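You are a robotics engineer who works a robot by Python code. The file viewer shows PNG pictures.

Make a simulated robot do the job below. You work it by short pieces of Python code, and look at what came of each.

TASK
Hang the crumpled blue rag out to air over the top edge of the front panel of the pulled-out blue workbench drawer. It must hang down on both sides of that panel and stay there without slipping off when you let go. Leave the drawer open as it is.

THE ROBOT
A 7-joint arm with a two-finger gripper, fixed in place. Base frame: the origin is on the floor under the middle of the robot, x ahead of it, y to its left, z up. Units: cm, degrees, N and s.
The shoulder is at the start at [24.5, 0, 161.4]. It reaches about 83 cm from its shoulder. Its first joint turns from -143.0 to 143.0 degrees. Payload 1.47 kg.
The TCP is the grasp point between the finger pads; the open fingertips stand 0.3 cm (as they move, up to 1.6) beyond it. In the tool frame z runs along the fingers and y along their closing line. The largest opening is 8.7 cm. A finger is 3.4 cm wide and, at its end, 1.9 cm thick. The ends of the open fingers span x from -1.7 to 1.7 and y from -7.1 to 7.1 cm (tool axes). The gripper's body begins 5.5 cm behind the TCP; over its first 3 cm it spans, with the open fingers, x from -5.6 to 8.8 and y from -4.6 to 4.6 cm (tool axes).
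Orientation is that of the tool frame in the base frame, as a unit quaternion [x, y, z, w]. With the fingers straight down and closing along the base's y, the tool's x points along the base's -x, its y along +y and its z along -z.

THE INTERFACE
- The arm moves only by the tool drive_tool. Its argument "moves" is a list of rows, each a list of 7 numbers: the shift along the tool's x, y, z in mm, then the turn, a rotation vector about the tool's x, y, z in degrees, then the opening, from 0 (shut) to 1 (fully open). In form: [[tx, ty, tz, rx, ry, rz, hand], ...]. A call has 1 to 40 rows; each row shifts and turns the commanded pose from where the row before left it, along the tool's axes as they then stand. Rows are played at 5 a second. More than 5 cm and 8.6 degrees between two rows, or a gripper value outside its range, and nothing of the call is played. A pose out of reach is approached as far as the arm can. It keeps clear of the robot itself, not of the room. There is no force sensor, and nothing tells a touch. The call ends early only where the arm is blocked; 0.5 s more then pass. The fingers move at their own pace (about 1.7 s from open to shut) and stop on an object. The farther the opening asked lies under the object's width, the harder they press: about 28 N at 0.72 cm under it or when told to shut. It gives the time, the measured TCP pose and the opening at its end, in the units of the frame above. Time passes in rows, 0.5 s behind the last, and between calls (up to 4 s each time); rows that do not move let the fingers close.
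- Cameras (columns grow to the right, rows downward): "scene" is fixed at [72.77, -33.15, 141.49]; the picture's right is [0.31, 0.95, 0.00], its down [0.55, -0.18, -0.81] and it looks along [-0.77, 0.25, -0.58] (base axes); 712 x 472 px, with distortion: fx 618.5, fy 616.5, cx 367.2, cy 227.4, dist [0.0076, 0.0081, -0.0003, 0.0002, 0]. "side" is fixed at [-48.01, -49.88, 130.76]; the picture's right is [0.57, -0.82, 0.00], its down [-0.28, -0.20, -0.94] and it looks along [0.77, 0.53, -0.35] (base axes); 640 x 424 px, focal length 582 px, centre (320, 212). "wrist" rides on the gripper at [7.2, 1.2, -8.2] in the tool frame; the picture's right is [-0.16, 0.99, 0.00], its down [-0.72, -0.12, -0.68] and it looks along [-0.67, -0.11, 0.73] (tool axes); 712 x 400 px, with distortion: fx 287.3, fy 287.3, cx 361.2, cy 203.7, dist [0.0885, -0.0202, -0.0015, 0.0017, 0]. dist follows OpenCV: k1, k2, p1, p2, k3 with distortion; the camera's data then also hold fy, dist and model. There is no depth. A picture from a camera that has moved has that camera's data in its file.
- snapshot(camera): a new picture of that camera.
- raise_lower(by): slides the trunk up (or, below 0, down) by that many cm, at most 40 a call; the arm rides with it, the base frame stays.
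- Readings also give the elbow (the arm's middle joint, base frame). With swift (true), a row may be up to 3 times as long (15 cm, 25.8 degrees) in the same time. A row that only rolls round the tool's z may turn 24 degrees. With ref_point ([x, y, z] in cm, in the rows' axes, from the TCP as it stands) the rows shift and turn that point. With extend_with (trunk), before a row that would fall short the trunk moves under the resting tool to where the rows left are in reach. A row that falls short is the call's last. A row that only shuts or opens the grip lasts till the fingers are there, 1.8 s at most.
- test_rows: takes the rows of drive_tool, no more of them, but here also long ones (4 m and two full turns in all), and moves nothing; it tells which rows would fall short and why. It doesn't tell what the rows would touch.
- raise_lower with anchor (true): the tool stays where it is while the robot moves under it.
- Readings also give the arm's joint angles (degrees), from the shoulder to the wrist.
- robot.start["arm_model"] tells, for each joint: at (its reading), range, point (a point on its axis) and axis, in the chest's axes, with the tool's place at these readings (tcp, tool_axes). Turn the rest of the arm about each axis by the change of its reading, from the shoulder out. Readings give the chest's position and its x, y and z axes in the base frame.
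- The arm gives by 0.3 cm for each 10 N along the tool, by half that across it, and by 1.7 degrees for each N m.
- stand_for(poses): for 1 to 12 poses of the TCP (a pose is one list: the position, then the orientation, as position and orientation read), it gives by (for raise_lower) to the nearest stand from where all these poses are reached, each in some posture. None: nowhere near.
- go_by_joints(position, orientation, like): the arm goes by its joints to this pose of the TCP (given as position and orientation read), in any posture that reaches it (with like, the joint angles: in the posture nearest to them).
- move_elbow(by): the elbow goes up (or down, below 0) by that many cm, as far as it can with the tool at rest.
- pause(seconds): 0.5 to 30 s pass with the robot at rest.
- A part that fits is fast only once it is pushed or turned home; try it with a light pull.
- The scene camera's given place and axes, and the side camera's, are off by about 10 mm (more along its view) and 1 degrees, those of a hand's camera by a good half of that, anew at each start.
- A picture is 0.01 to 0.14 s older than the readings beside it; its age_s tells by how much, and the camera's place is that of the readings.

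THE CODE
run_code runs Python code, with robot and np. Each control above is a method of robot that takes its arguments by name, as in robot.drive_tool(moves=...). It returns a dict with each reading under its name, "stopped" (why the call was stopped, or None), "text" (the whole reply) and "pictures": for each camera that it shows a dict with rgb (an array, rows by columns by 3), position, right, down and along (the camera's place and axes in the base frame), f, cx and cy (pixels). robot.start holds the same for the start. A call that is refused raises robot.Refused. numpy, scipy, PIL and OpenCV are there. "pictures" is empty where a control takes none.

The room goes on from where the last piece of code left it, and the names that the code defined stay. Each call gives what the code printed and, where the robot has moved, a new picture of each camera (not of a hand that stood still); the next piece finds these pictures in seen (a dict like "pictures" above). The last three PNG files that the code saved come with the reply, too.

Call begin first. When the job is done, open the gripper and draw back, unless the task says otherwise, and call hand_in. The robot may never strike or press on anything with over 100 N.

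Request:
begin()

```text
The code runs in /workdir/runs/start0.
time_s: 0.0
position: [32.06, -18.6, 108.74]
orientation: [0.0, 1.0, 0.0, 0.001]
width: 8.68
joint angles: [76.8, -3.3, 23.2, 36.6, 53.8, -39.3, -33.8]
elbow: [18.63, -9.58, 127.15]
trunk travel left (down, up): [-90.4, 33.6]
chest position: [-0.03, 0.08, 152.8]
chest axes: [[1.0, -0.0002, 0.0], [0.0002, 1.0, 0.0], [0.0, 0.0, 1.0]]
at 0 s; pictures: scene, wrist, side
```

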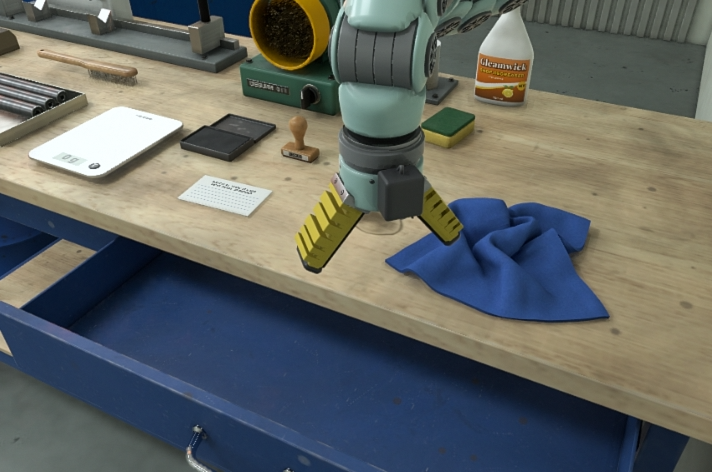

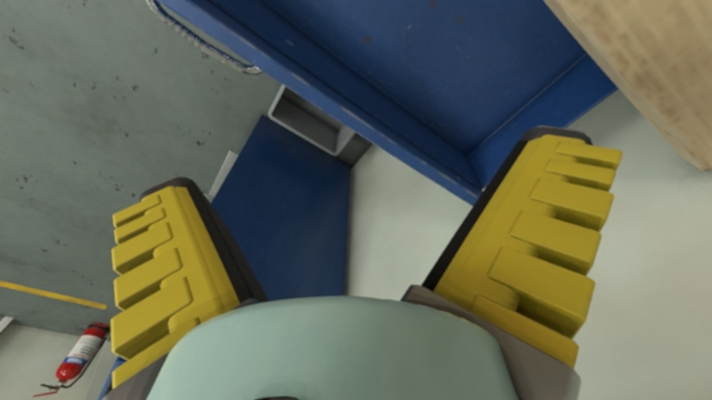

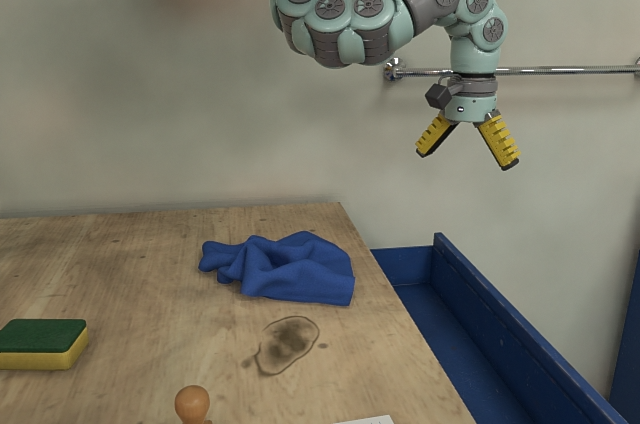

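```python
import pprint
s=robot.start
for k,v in s.items():
    if k!='pictures': print(k, v)
for c,p in s['pictures'].items():
    print(c,{k:v for k,v in p.items() if k!='rgb'})
from PIL import Image
for c,p in s['pictures'].items():
    im=Image.fromarray(p['rgb']); im.resize((im.width*2,im.height*2),Image.LANCZOS).save(f'{c}0.png')
```

```text
stopped None
text time_s: 0.0
position: [32.06, -18.6, 108.74]
orientation: [0.0, 1.0, 0.0, 0.001]
width: 8.68
joint angles: [76.8, -3.3, 23.2, 36.6, 53.8, -39.3, -33.8]
elbow: [18.63, -9.58, 127.15]
trunk travel left (down, up): [-90.4, 33.6]
chest position: [-0.03, 0.08, 152.8]
chest axes: [[1.0, -0.0002, 0.0], [0.0002, 1.0, 0.0], [0.0, 0.0, 1.0]]
time_s 0.0
position [32.06, -18.6, 108.74]
orientation [0.0, 1.0, 0.0, 0.001]
width 8.68
joint angles [76.8, -3.3, 23.2, 36.6, 53.8, -39.3, -33.8]
elbow [18.63, -9.58, 127.15]
trunk travel left (down, up) [-90.4, 33.6]
chest position [-0.03, 0.08, 152.8]
chest axes [[1.0, -0.0002, 0.0], [0.0002, 1.0, 0.0], [0.0, 0.0, 1.0]]
arm_model {'at': [76.81, -3.32, 23.17, 36.58, 53.82, -39.34, -33.82], 'range': [[-141.0, 141.0], [-24.0, 37.0], [-36.0, 36.0], [-17.0, 37.0], [-164.0, 164.0], [-39.0, 39.0], [-172.0, 172.0]], 'point': [[24.5, 0.0, 8.5], [24.31, 0.79, -9.35], [22.16, 1.89, -18.23], [18.76, -9.74, -25.87], [22.2, -12.05, -23.66], [32.04, -18.64, -25.95], [32.04, -18.64, -31.95]], 'axis': [[0.0, 0.0, -1.0], [-2.9209, -0.6844, 0.0], [-0.4494, 1.9179, 0.3462], [-2.5741, -1.1176, 2.8504], [0.7334, -0.4914, 0.4697], [-1.6698, -2.4924, 0.0], [-0.0002, 0.0001, -1.0]], 'slides': [False, False, False, False, False, False, False], 'tcp': [32.03, -18.64, -44.19], 'tool_axes': [[-1.0, 0.0001, 0.0002], [0.0001, 1.0, 0.0001], [-0.0002, 0.0001, -1.0]]}
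scene {'position': array([ 72.77, -33.15, 141.49]), 'right': array([0.313 , 0.9498, 0.    ]), 'down': array([ 0.5519, -0.1819, -0.8138]), 'along': array([-0.7729,  0.2547, -0.5811]), 'f': 618.5, 'cx': 367.2, 'cy': 227.4, 'fy': 616.5, 'dist': array([ 0.0076,  0.0081, -0.0003,  0.0002,  0.    ]), 'model': 'radial', 'age_s': 0.03}
wrist {'position': array([ 24.77, -17.47, 116.92]), 'right': array([ 0.1579,  0.9875, -0.0017]), 'down': array([ 0.7255, -0.1148,  0.6786]), 'along': array([ 0.6698, -0.1083, -0.7346]), 'f': 287.3, 'cx': 361.2, 'cy': 203.7, 'fy': 287.3, 'dist': array([ 0.0885, -0.0202, -0.0015,  0.0017,  0.    ]), 'model': 'radial', 'age_s': 0.043}
side {'position': array([-48.01, -49.88, 130.76]), 'right': array([ 0.5688, -0.8225,  0.    ]), 'down': array([-0.2845, -0.1968, -0.9383]), 'along': array([ 0.7717,  0.5337, -0.3459]), 'f': 582.5, 'cx': 320.0, 'cy': 212.0, 'age_s': 0.05}
at 0 s; pictures: scene0.png, wrist0.png, side0.png
```

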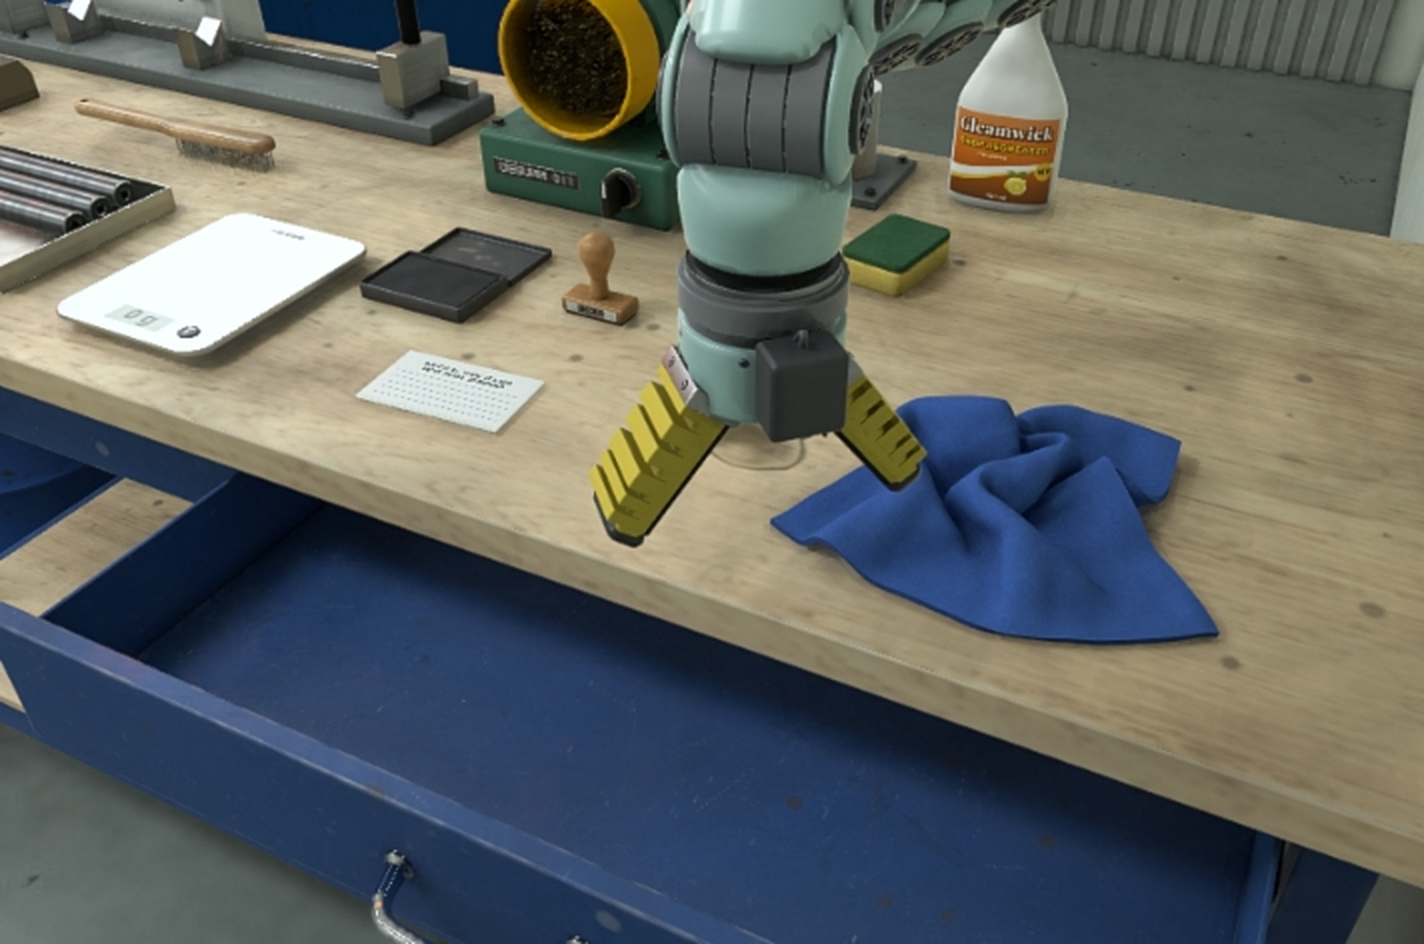

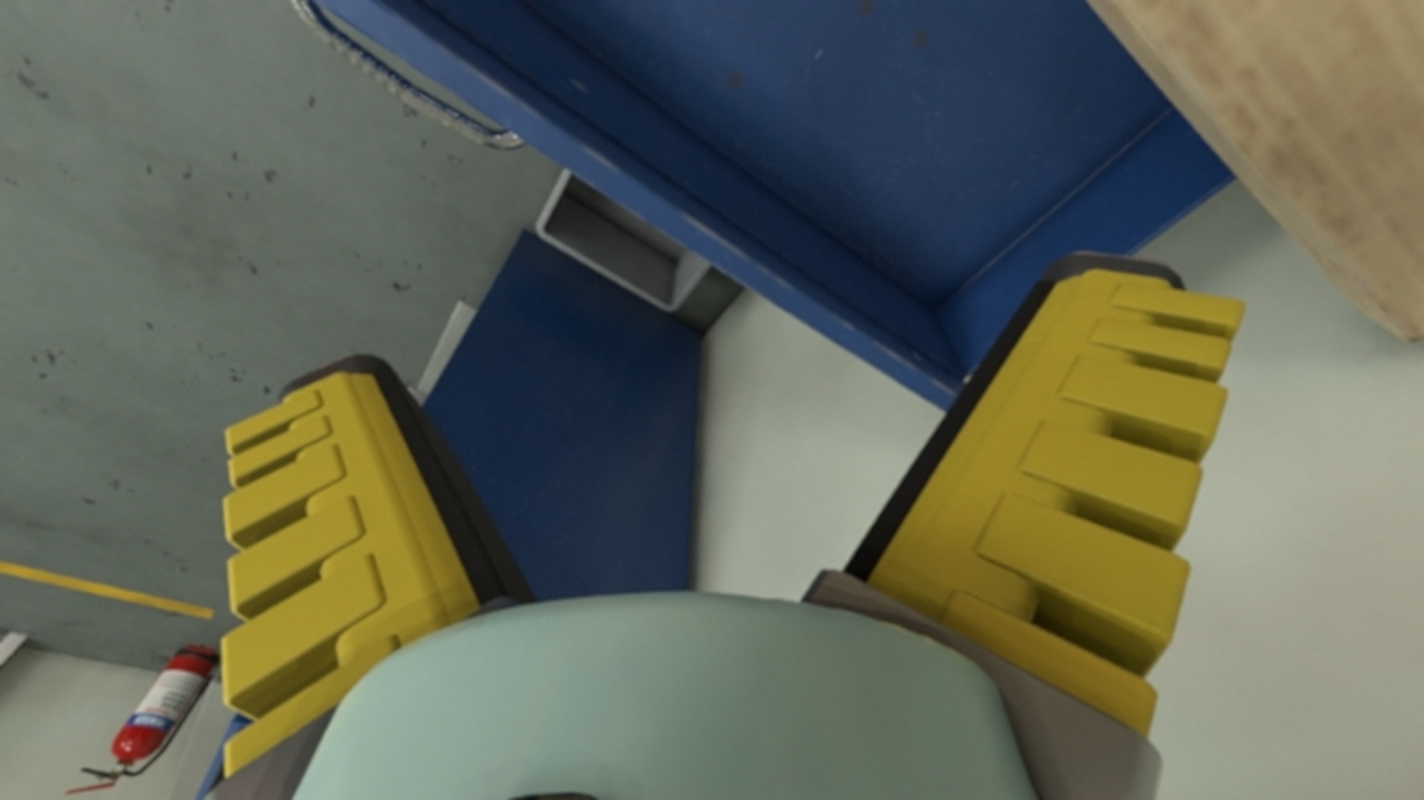

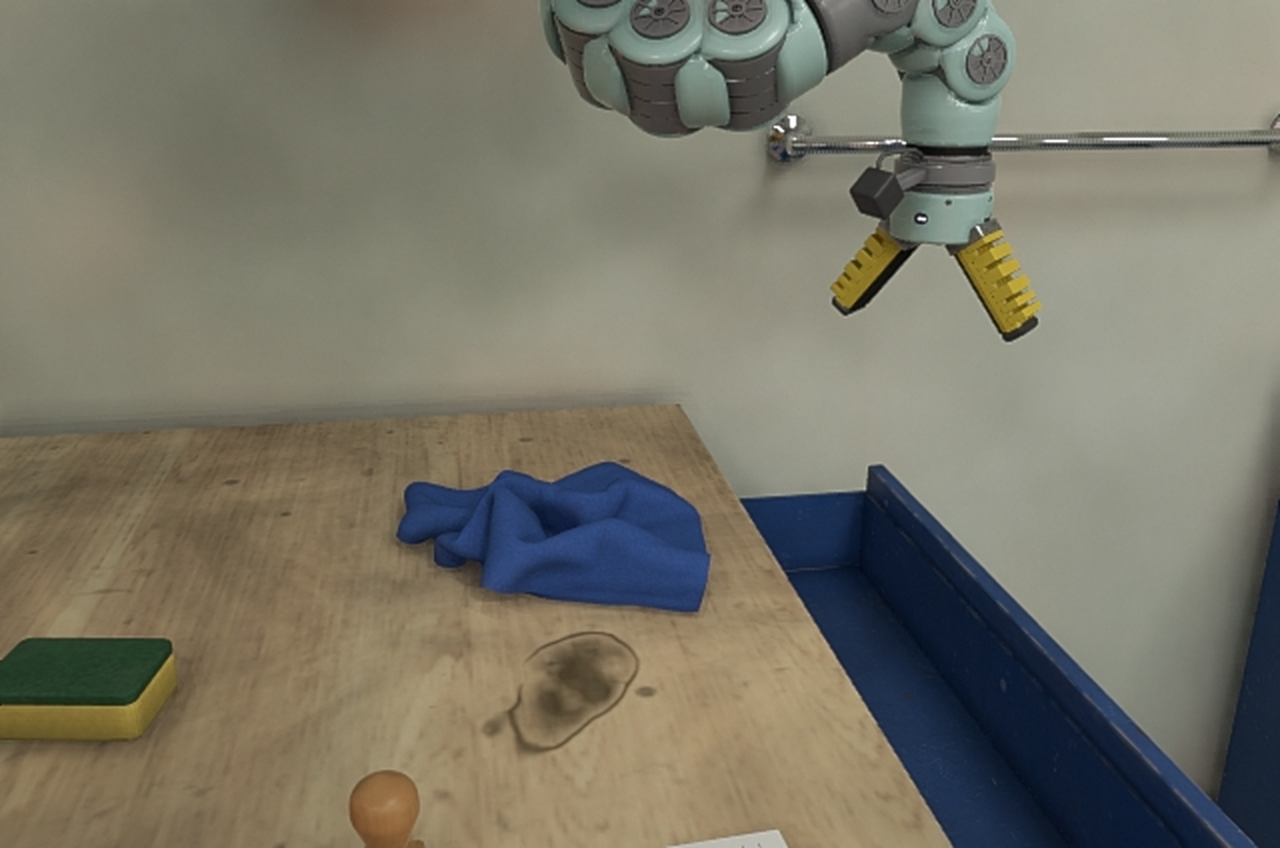

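```python
import cv2
from scipy.spatial.transform import Rotation as Rot
def ray(p,u,v):
    K=np.array([[p['f'],0,p['cx']],[0,p.get('fy',p['f']),p['cy']],[0,0,1.]])
    d=p.get('dist',None)
    if d is None: d=np.zeros(5)
    xy=cv2.undistortPointsIter(np.array([[[u,v]]],float),K,np.array(d,float),None,None,(3,100,1e-9))[0,0]
    r=xy[0]*np.array(p['right'])+xy[1]*np.array(p['down'])+np.array(p['along'])
    return np.array(p['position'],float), r/np.linalg.norm(r)
def proj(p,X):
    X=np.atleast_2d(np.array(X,float))-p['position']
    Xc=np.stack([X@p['right'],X@p['down'],X@p['along']],1)
    K=np.array([[p['f'],0,p['cx']],[0,p.get('fy',p['f']),p['cy']],[0,0,1.]])
    d=p.get('dist',None)
    if d is None: d=np.zeros(5)
    return cv2.projectPoints(Xc,np.zeros(3),np.zeros(3),K,np.array(d,float))[0][:,0]
def tri(*obs):
    A=np.zeros((3,3));b=np.zeros(3);rs=[]
    for p,u,v in obs:
        o,r=ray(p,u,v);M=np.eye(3)-np.outer(r,r);A+=M;b+=M@o;rs.append((o,M))
    X=np.linalg.solve(A,b)
    return X.round(2),[round(float(np.linalg.norm(M@(X-o))),2) for o,M in rs]
def onz(p,u,v,z):
    o,r=ray(p,u,v);return (o+r*(z-o[2])/r[2]).round(2)
P0=robot.start['pictures'];sc,sd,wr=P0['scene'],P0['side'],P0['wrist']
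print('rag corner', tri((sc,385.5,261),(sd,349.5,305.5)))
print('stamp top', tri((sc,297.5,124),(sd,192,402)))
print('sponge', tri((sc,474.5,116),(sd,19,319)), tri((sc,449,135.5),(sd,86,320)))
print('card', tri((sc,272,190),(sd,389,416)))
print('drawer inner bottom corner', tri((wr,466,154),(sd,431,283)))
print('panel top corner', tri((wr,474,205),(sd,440,232.5)))
print('bench corner', tri((wr,706,170),(sd,340,202)))
print('finger tips', tri((sc,313,270),(sd,510,168)),tri((sc,451,243),(sd,422,156)))
```

```text
rag corner (array([ 13.58, -11.67,  90.56]), [0.7, 0.7])
stamp top (array([-18.62, -15.2 ,  96.24]), [0.18, 0.18])
sponge (array([-17.39,  16.62,  93.54]), [0.12, 0.12]) (array([-12.68,   9.67,  93.27]), [0.08, 0.08])
card (array([ -4.52, -25.2 ,  91.98]), [3.17, 3.17])
drawer inner bottom corner (array([55.52, -5.29, 74.17]), [1.26, 1.26])
panel top corner (array([56.73, -6.43, 85.42]), [0.8, 0.8])
bench corner (array([48.49, 12.53, 91.39]), [0.93, 0.93])
finger tips (array([ 33.47, -25.72, 108.18]), [0.87, 0.87]) (array([ 33.23, -12.56, 107.93]), [0.47, 0.47])
at 0 s; pictures: none, as the robot has not moved
```

```python
for nm,p,pts,z in [('edge side',sd,[(340,202),(370,250),(475,423)],90.3),
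  ('edge scene',sc,[(0,177),(350,296),(711,418)],90.3),
  ('panel side outer',sd,[(441,232.5),(530,323),(629,423)],85.3),
  ('panel side inner',sd,[(434,233),(614,423)],85.3),
  ('panel scene',sc,[(0,301),(188,391),(365,471)],85.3),
  ('rag scene',sc,[(385.5,261),(609,317),(590,221),(584,250),(502,200),(460,198),(500,317),(430,287)],90.6),
  ('rag side',sd,[(349.5,305),(243,294),(200,269),(222,283)],90.6)]:
    print(nm,[onz(p,u,v,z).tolist() for u,v in pts])
def topview(p,z,xr,yr,res=0.1):
    xs=np.arange(xr[0],xr[1],res);ys=np.arange(yr[1],yr[0],-res)
    X,Y=np.meshgrid(xs,ys)
    uv=proj(p,np.stack([X.ravel(),Y.ravel(),np.full(X.size,z)],1)).astype(np.float32).reshape(X.shape+(2,))
    im=cv2.remap(p['rgb'],uv[...,0],uv[...,1],cv2.INTER_CUBIC)
    for x in range(int(np.ceil(xr[0]/10))*10,int(xr[1]),10):
        u=int((x-xr[0])/res);cv2.line(im,(u,0),(u,im.shape[0]),(255,255,255),1);cv2.putText(im,str(x),(u+2,12),0,0.45,(255,255,0),1)
    for y in range(int(np.ceil(yr[0]/10))*10,int(yr[1]),10):
        v=int((yr[1]-y)/res);cv2.line(im,(0,v),(im.shape[1],v),(255,255,255),1);cv2.putText(im,str(y),(2,v-2),0,0.45,(255,255,0),1)
    return im
Image.fromarray(topview(sc,90.5,(-30,70),(-60,40))).save('a.png')
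Image.fromarray(topview(sd,90.5,(-30,70),(-60,40))).save('b.png')
```

```text
edge side [[49.66, 12.55, 90.3], [31.69, -5.13, 90.3], [0.37, -35.51, 90.3]]
edge scene [[-26.95, -62.23, 90.3], [17.88, -17.29, 90.3], [46.32, 11.43, 90.3]]
panel side outer [[57.55, -7.18, 85.3], [31.92, -32.58, 85.3], [16.32, -48.15, 85.3]]
panel side inner [[56.47, -6.11, 85.3], [15.34, -46.75, 85.3]]
panel scene [[-1.19, -60.41, 85.3], [22.2, -37.98, 85.3], [38.14, -21.97, 85.3]]
rag scene [[13.08, -10.95, 90.6], [31.24, 10.44, 90.6], [13.59, 20.01, 90.6], [19.2, 15.21, 90.6], [4.67, 10.71, 90.6], [2.18, 4.93, 90.6], [27.25, -1.71, 90.6], [19.72, -7.42, 90.6]]
rag side [[13.16, -12.56, 90.6], [7.15, 1.77, 90.6], [9.49, 12.87, 90.6], [7.95, 6.67, 90.6]]
at 0 s; pictures: a.png, b.png
```

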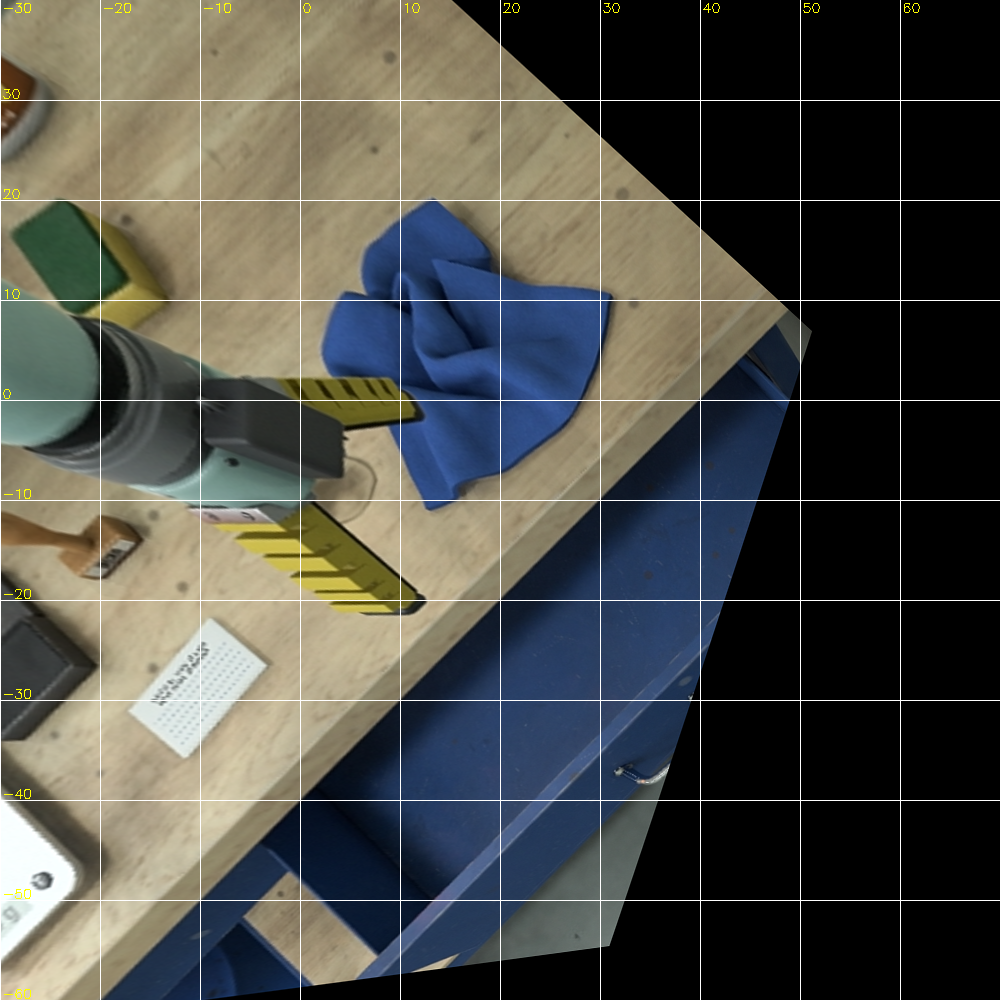

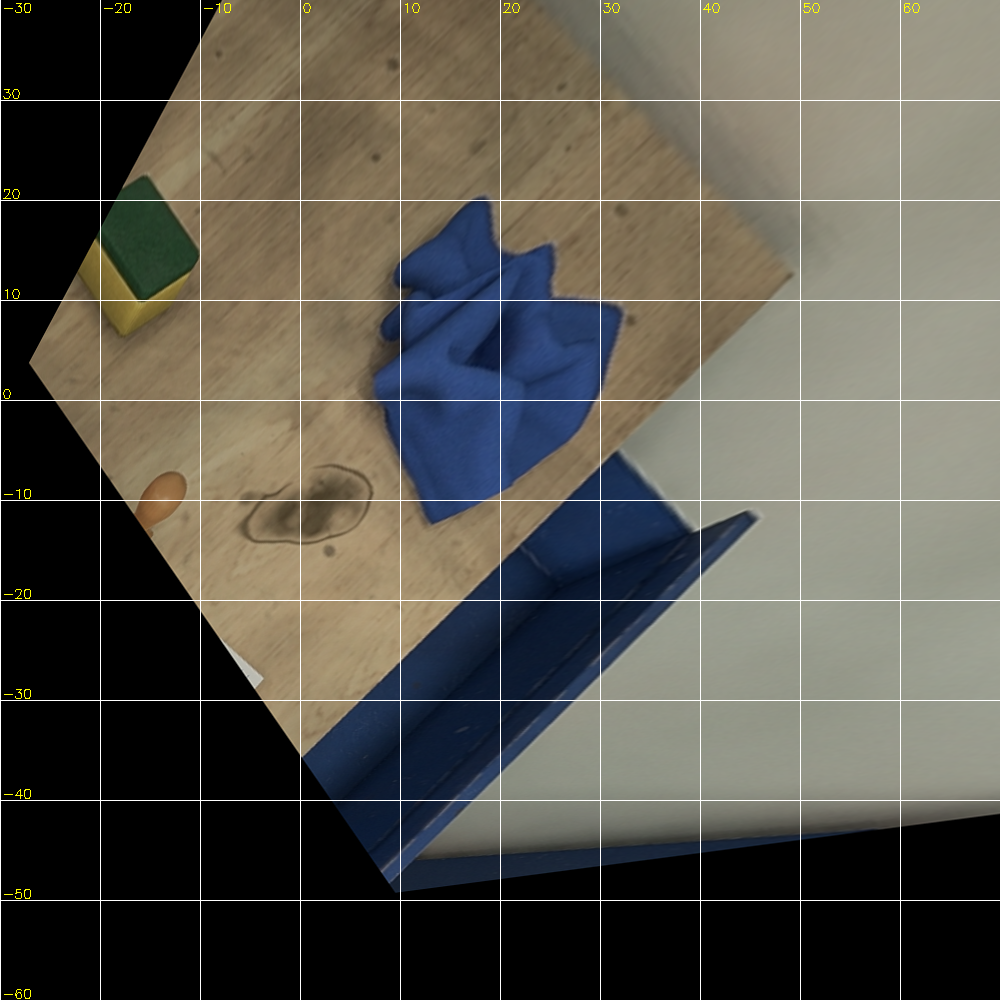

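```python
A=np.array([1,1,0])/2**.5; N=np.array([1,-1,0])/2**.5; Z=np.array([0,0,1.])
def W(a,n,z): return a*A+n*N+z*Z
def B(X): X=np.array(X,float); return np.stack([X@A,X@N,X@Z],-1).round(2)
R0=Rot.from_matrix(np.diag([-1.,1,-1]))
def ori(psi,tilt=0,roll=0): return Rot.from_euler('z',psi,degrees=True)*R0*Rot.from_euler('y',tilt,degrees=True)*Rot.from_euler('x',roll,degrees=True)
st={'r':robot.start,'hand':1.0}
def cur(): r=st['r']; return np.array(r['position'],float),Rot.from_quat(r['orientation'])
def mkrows(wps,hand=None,step=3.0,astep=7.0,start=None):
    p,R=cur() if start is None else start
    h=st['hand'] if hand is None else hand
    rows=[]
    for (p1,R1) in wps:
        p1=np.array(p1,float)
        if R1 is None: R1=R
        rv=(R.inv()*R1).as_rotvec()
        k=max(1,int(np.ceil(max(np.linalg.norm(p1-p)/step,np.degrees(np.linalg.norm(rv))/astep))))
        dp=(p1-p)/k; dR=Rot.from_rotvec(rv/k)
        for i in range(k):
            rows.append([*(R.inv().apply(dp)*10),*np.degrees(rv/k),h]); R=R*dR
        p=p1
    return [[float(x) for x in r] for r in rows]
def show(r):
    R=Rot.from_quat(r['orientation'])
    print('pos',r['position'],'anz',B(r['position']),'zaxis(anz)',B(R.apply([0,0,1])),'xaxis',B(R.apply([1,0,0])),'w',r['width'],'j',r['joint angles'],'elbow',r['elbow'],'chest',r['chest position'][2],'stopped',r['stopped'])
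def go(wps,hand=None,step=3.0,astep=7.0,**kw):
    rows=mkrows(wps,hand,step,astep)
    if hand is not None: st['hand']=hand
    for i in range(0,len(rows),40):
        r=robot.drive_tool(moves=rows[i:i+40],**kw); st['r']=r
        if r['stopped']: print(r['text']); break
    show(r); return r
def test(wps,step=3.0,astep=7.0):
    rows=mkrows(wps,None,step,astep); print(len(rows)); print(robot.test_rows(moves=rows[:40])['text'])
print(B([[13.1,-11.5,90.5],[31.2,10,90.5],[56.7,-6.4,85.4],[13.6,20,90.5]]))
for psi in (135,45,-45,-135):
    poses=[[*W(a,n,z),*ori(psi).as_quat()] for a,n,z in [(15,18,91),(15,18,125),(15,40,115),(15,55,80)]]
    print(psi,robot.stand_for(poses=[[float(x) for x in p] for p in poses])['text'])
```

```text
[[ 1.13 17.39 90.5 ]
 [29.13 14.99 90.5 ]
 [35.57 44.62 85.4 ]
 [23.76 -4.53 90.5 ]]
135 by: None
45 by: None
-45 by: None
-135 by: None
at 0 s; pictures: scene, wrist, side
```

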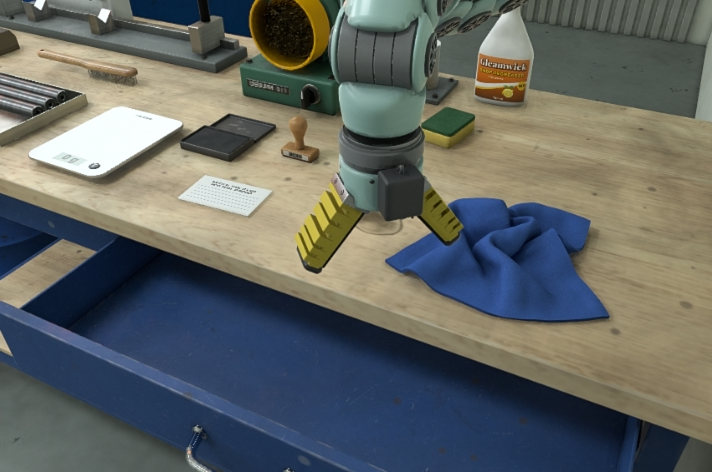

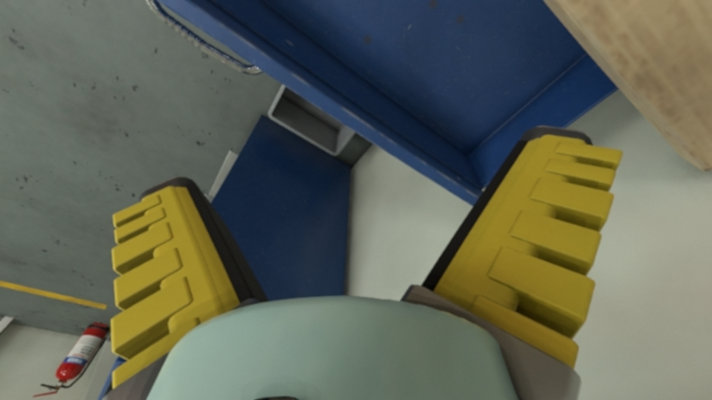

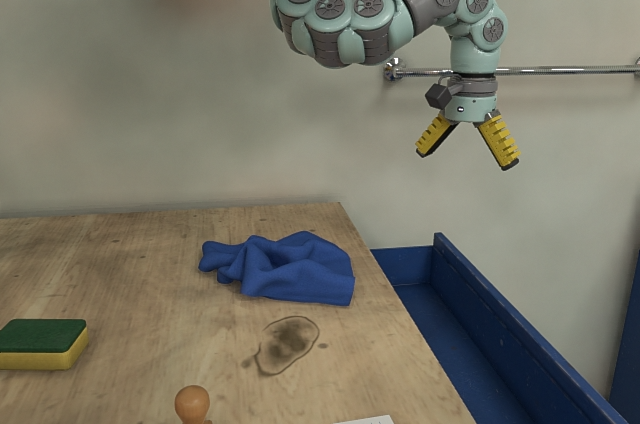

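```python
def sf(lst):
    return robot.stand_for(poses=[[float(x) for x in [*W(a,n,z),*R.as_quat()]] for a,n,z,R in lst])['text']
for psi in (135,45,-45,-135):
    print(psi,[sf([(a,n,z,ori(psi))]) for a,n,z in [(15,18,91),(15,18,105),(15,18,125),(15,40,115),(15,40,95),(15,55,80),(15,60,90)]])
test([(W(12,32,106),ori(60)),(W(14,26,104),ori(135))])
test([(W(12,32,106),ori(-45)),(W(14,26,104),ori(-45))])
```

```text
135 ['by: 0.0', 'by: 10.0', 'by: 30.0', 'by: 10.0', 'by: -10.0', 'by: -30.0', 'by: -30.0']
45 ['by: 0.0', 'by: 10.0', 'by: 30.0', 'by: 10.0', 'by: -10.0', 'by: -30.0', 'by: -30.0']
-45 ['by: 0.0', 'by: 10.0', 'by: 30.0', 'by: 10.0', 'by: -10.0', 'by: -30.0', 'by: -30.0']
-135 ['by: 0.0', 'by: 10.0', 'by: 30.0', 'by: 10.0', 'by: -10.0', 'by: -30.0', 'by: -30.0']
20
would fall short: row 8, 11, 13, 15, 17, 20 (row 8: joint 3, 4 at its end (1 is at the shoulder); short by 0.7 cm and 7.0 degrees; the last pose is in reach with the trunk moved by 5.0 cm; with extend_with the robot looks for a place from which the rows are in reach)
10
would fall short: row 7, 8, 9, 10 (row 7: joint 3, 4 at its end (1 is at the shoulder); short by 0.9 cm and 6.0 degrees; the last pose is in reach with the trunk moved by 5.0 cm; with extend_with the robot looks for a place from which the rows are in reach)
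at 0 s; pictures: scene, wrist, side
```

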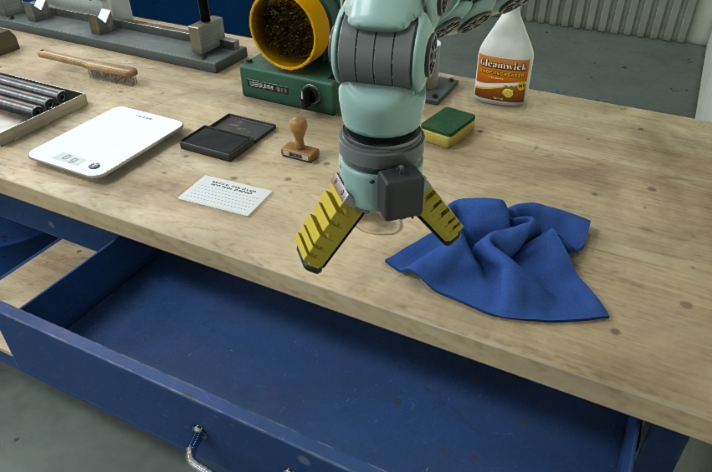

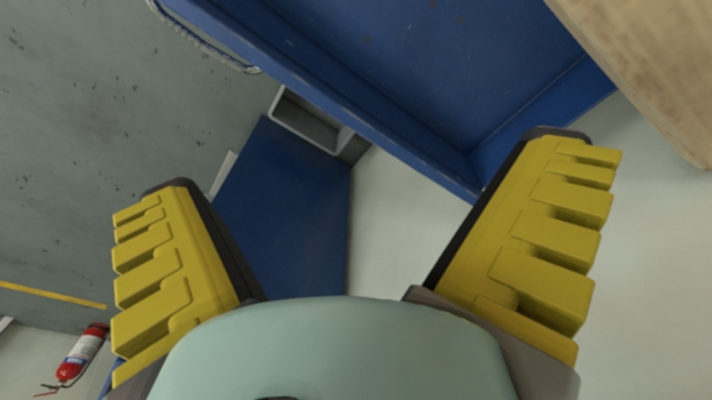

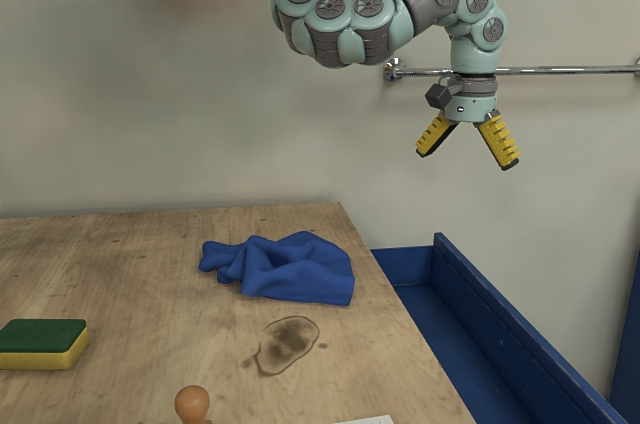

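```python
r=robot.raise_lower(by=10,anchor=True); st['r']=r; show(r)
wps=[(W(12,36,108),ori(60)),(W(14,36,106),ori(135,10))]
test(wps)
r=go(wps,extend_with='trunk')
```

```text
pos [32.06, -18.61, 108.72] anz [  9.51  35.83 108.72] zaxis(anz) [ 0.  0. -1.] xaxis [-0.71 -0.71 -0.  ] w 8.68 j [49.6, -5.6, 22.5, 27.7, 42.7, -29.4, -35.0] elbow [19.03, -9.39, 133.74] chest 162.96 stopped None
20
every row is in reach
pos [35.36, -15.54, 105.81] anz [ 14.01  35.99 105.81] zaxis(anz) [-0.    0.17 -0.99] xaxis [0.   0.99 0.17] w 8.68 j [25.3, -9.5, 23.9, 26.7, 36.7, -21.8, -145.0] elbow [18.64, -9.41, 133.51] chest 162.83 stopped None
at 8 s; pictures: scene, wrist, side
```

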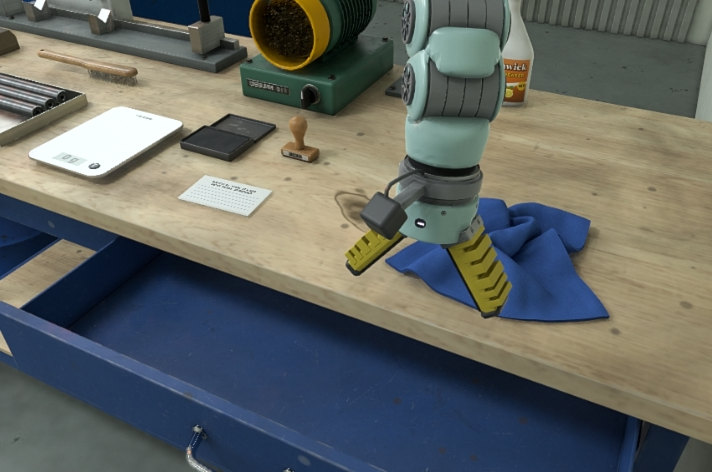

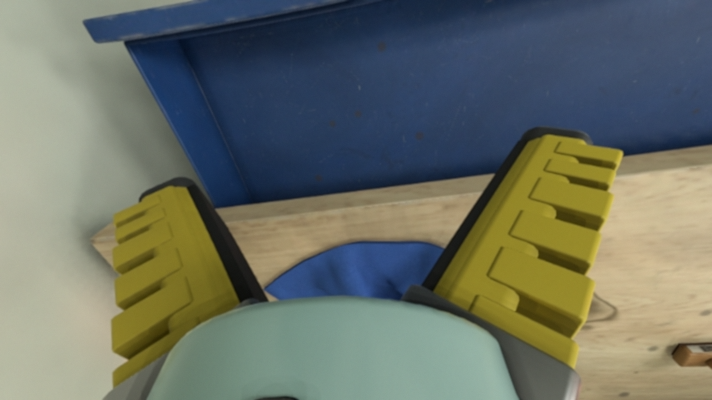

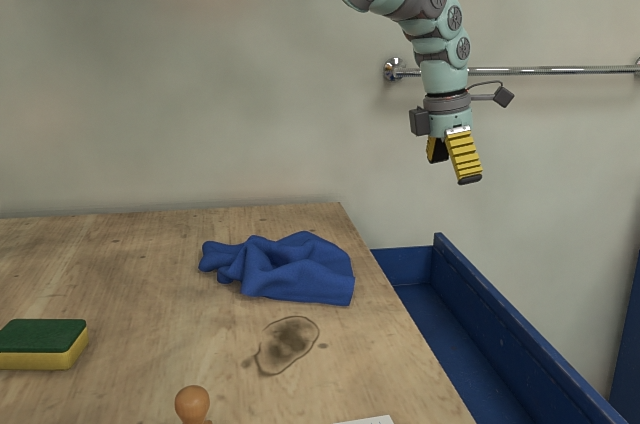

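```python
V={}; V['w1']=seen['wrist']; V['sc1']=seen['scene']; V['sd1']=seen['side']
wps=[(W(14,18,108),ori(135,-10))]
test(wps)
r=go(wps,extend_with='trunk')
def snap(c): return robot.snapshot(camera=c)['pictures'][c]
def save(p,name,box=None,k=2):
    im=Image.fromarray(p['rgb'])
    if box: im=im.crop(box)
    im.resize((int(im.width*k),int(im.height*k)),Image.LANCZOS).save(name)
V['w2']=snap('wrist'); save(V['w2'],'a.png')
```

```text
7
every row is in reach
pos [22.61, -2.88, 108.24] anz [ 13.95  18.02 108.24] zaxis(anz) [ 0.   -0.17 -0.98] xaxis [ 0.    0.98 -0.17] w 8.68 j [70.3, -15.7, 28.6, 33.7, 38.5, -28.2, -168.2] elbow [12.79, 2.33, 136.34] chest 162.78 stopped None
at 11 s; pictures: scene, wrist, side, a.png
```

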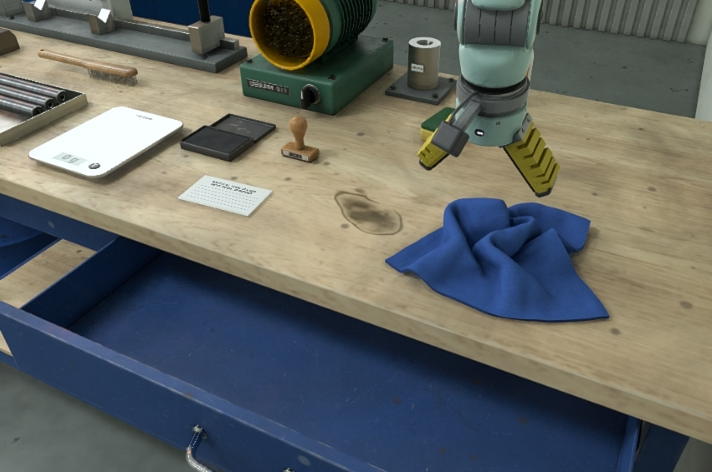

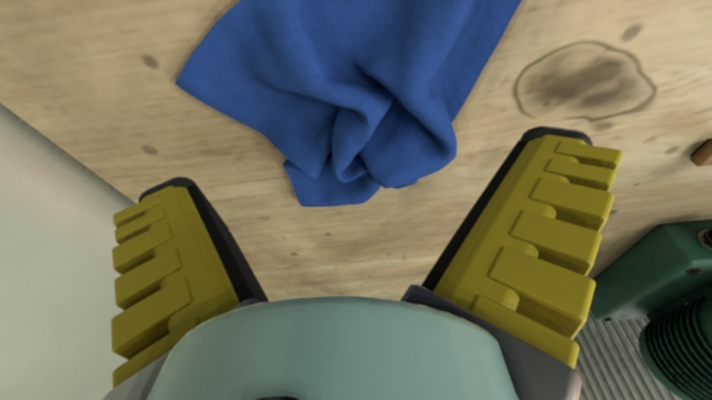

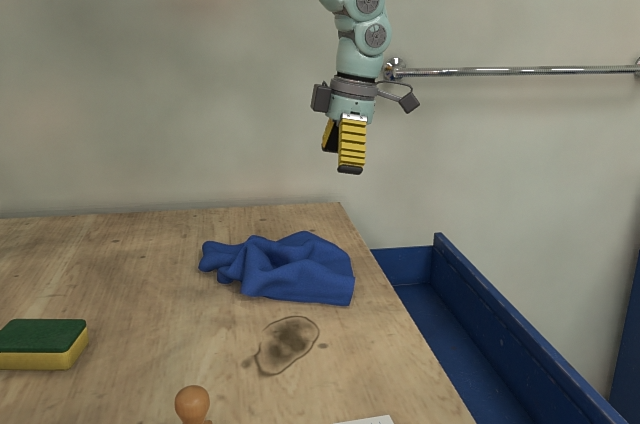

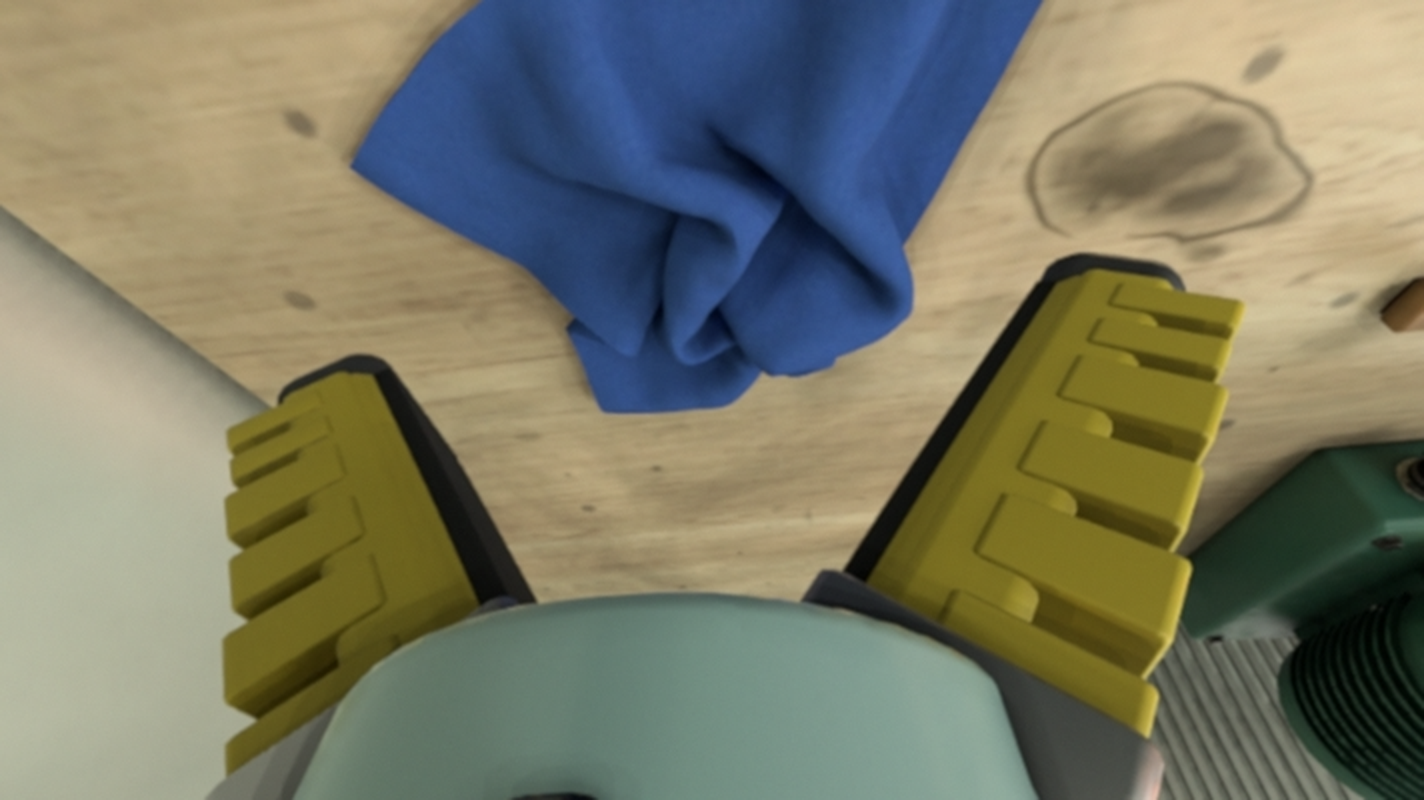

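```python
r=go([(W(14,24,108),ori(125,10))],extend_with='trunk')
V['w3']=snap('wrist'); save(V['w3'],'a.png')
r=go([(W(12,50,106),ori(125,10))],extend_with='trunk')
V['w4']=snap('wrist'); save(V['w4'],'b.png')
r=go([(W(10,58,100),ori(125,0))],extend_with='trunk')
V['w5']=snap('wrist'); save(V['w5'],'c.png')
```

```text
pos [26.94, -7.14, 107.9] anz [ 14.   24.1 107.9] zaxis(anz) [-0.03  0.17 -0.98] xaxis [-0.17  0.97  0.18] w 8.68 j [69.9, -17.0, 23.8, 33.4, 25.7, -21.7, -161.9] elbow [13.21, 5.19, 134.98] chest 162.34 stopped None
pos [43.86, -26.9, 105.88] anz [ 11.99  50.03 105.88] zaxis(anz) [-0.03  0.17 -0.99] xaxis [-0.17  0.97  0.17] w 8.68 j [25.7, 2.3, 17.9, 17.4, 32.9, -23.7, -161.9] elbow [29.44, -14.2, 132.02] chest 162.35 stopped None
pos [47.93, -33.95, 99.91] anz [ 9.89 57.9  99.91] zaxis(anz) [-0.  0. -1.] xaxis [-0.18  0.98  0.  ] w 8.68 j [-98.7, -18.7, 14.9, -0.7, 162.1, -21.2, -172.4] elbow [38.49, -23.94, 130.35] chest 152.37 stopped None
at 22 s; pictures: scene, wrist, side, a.png, b.png, c.png
```

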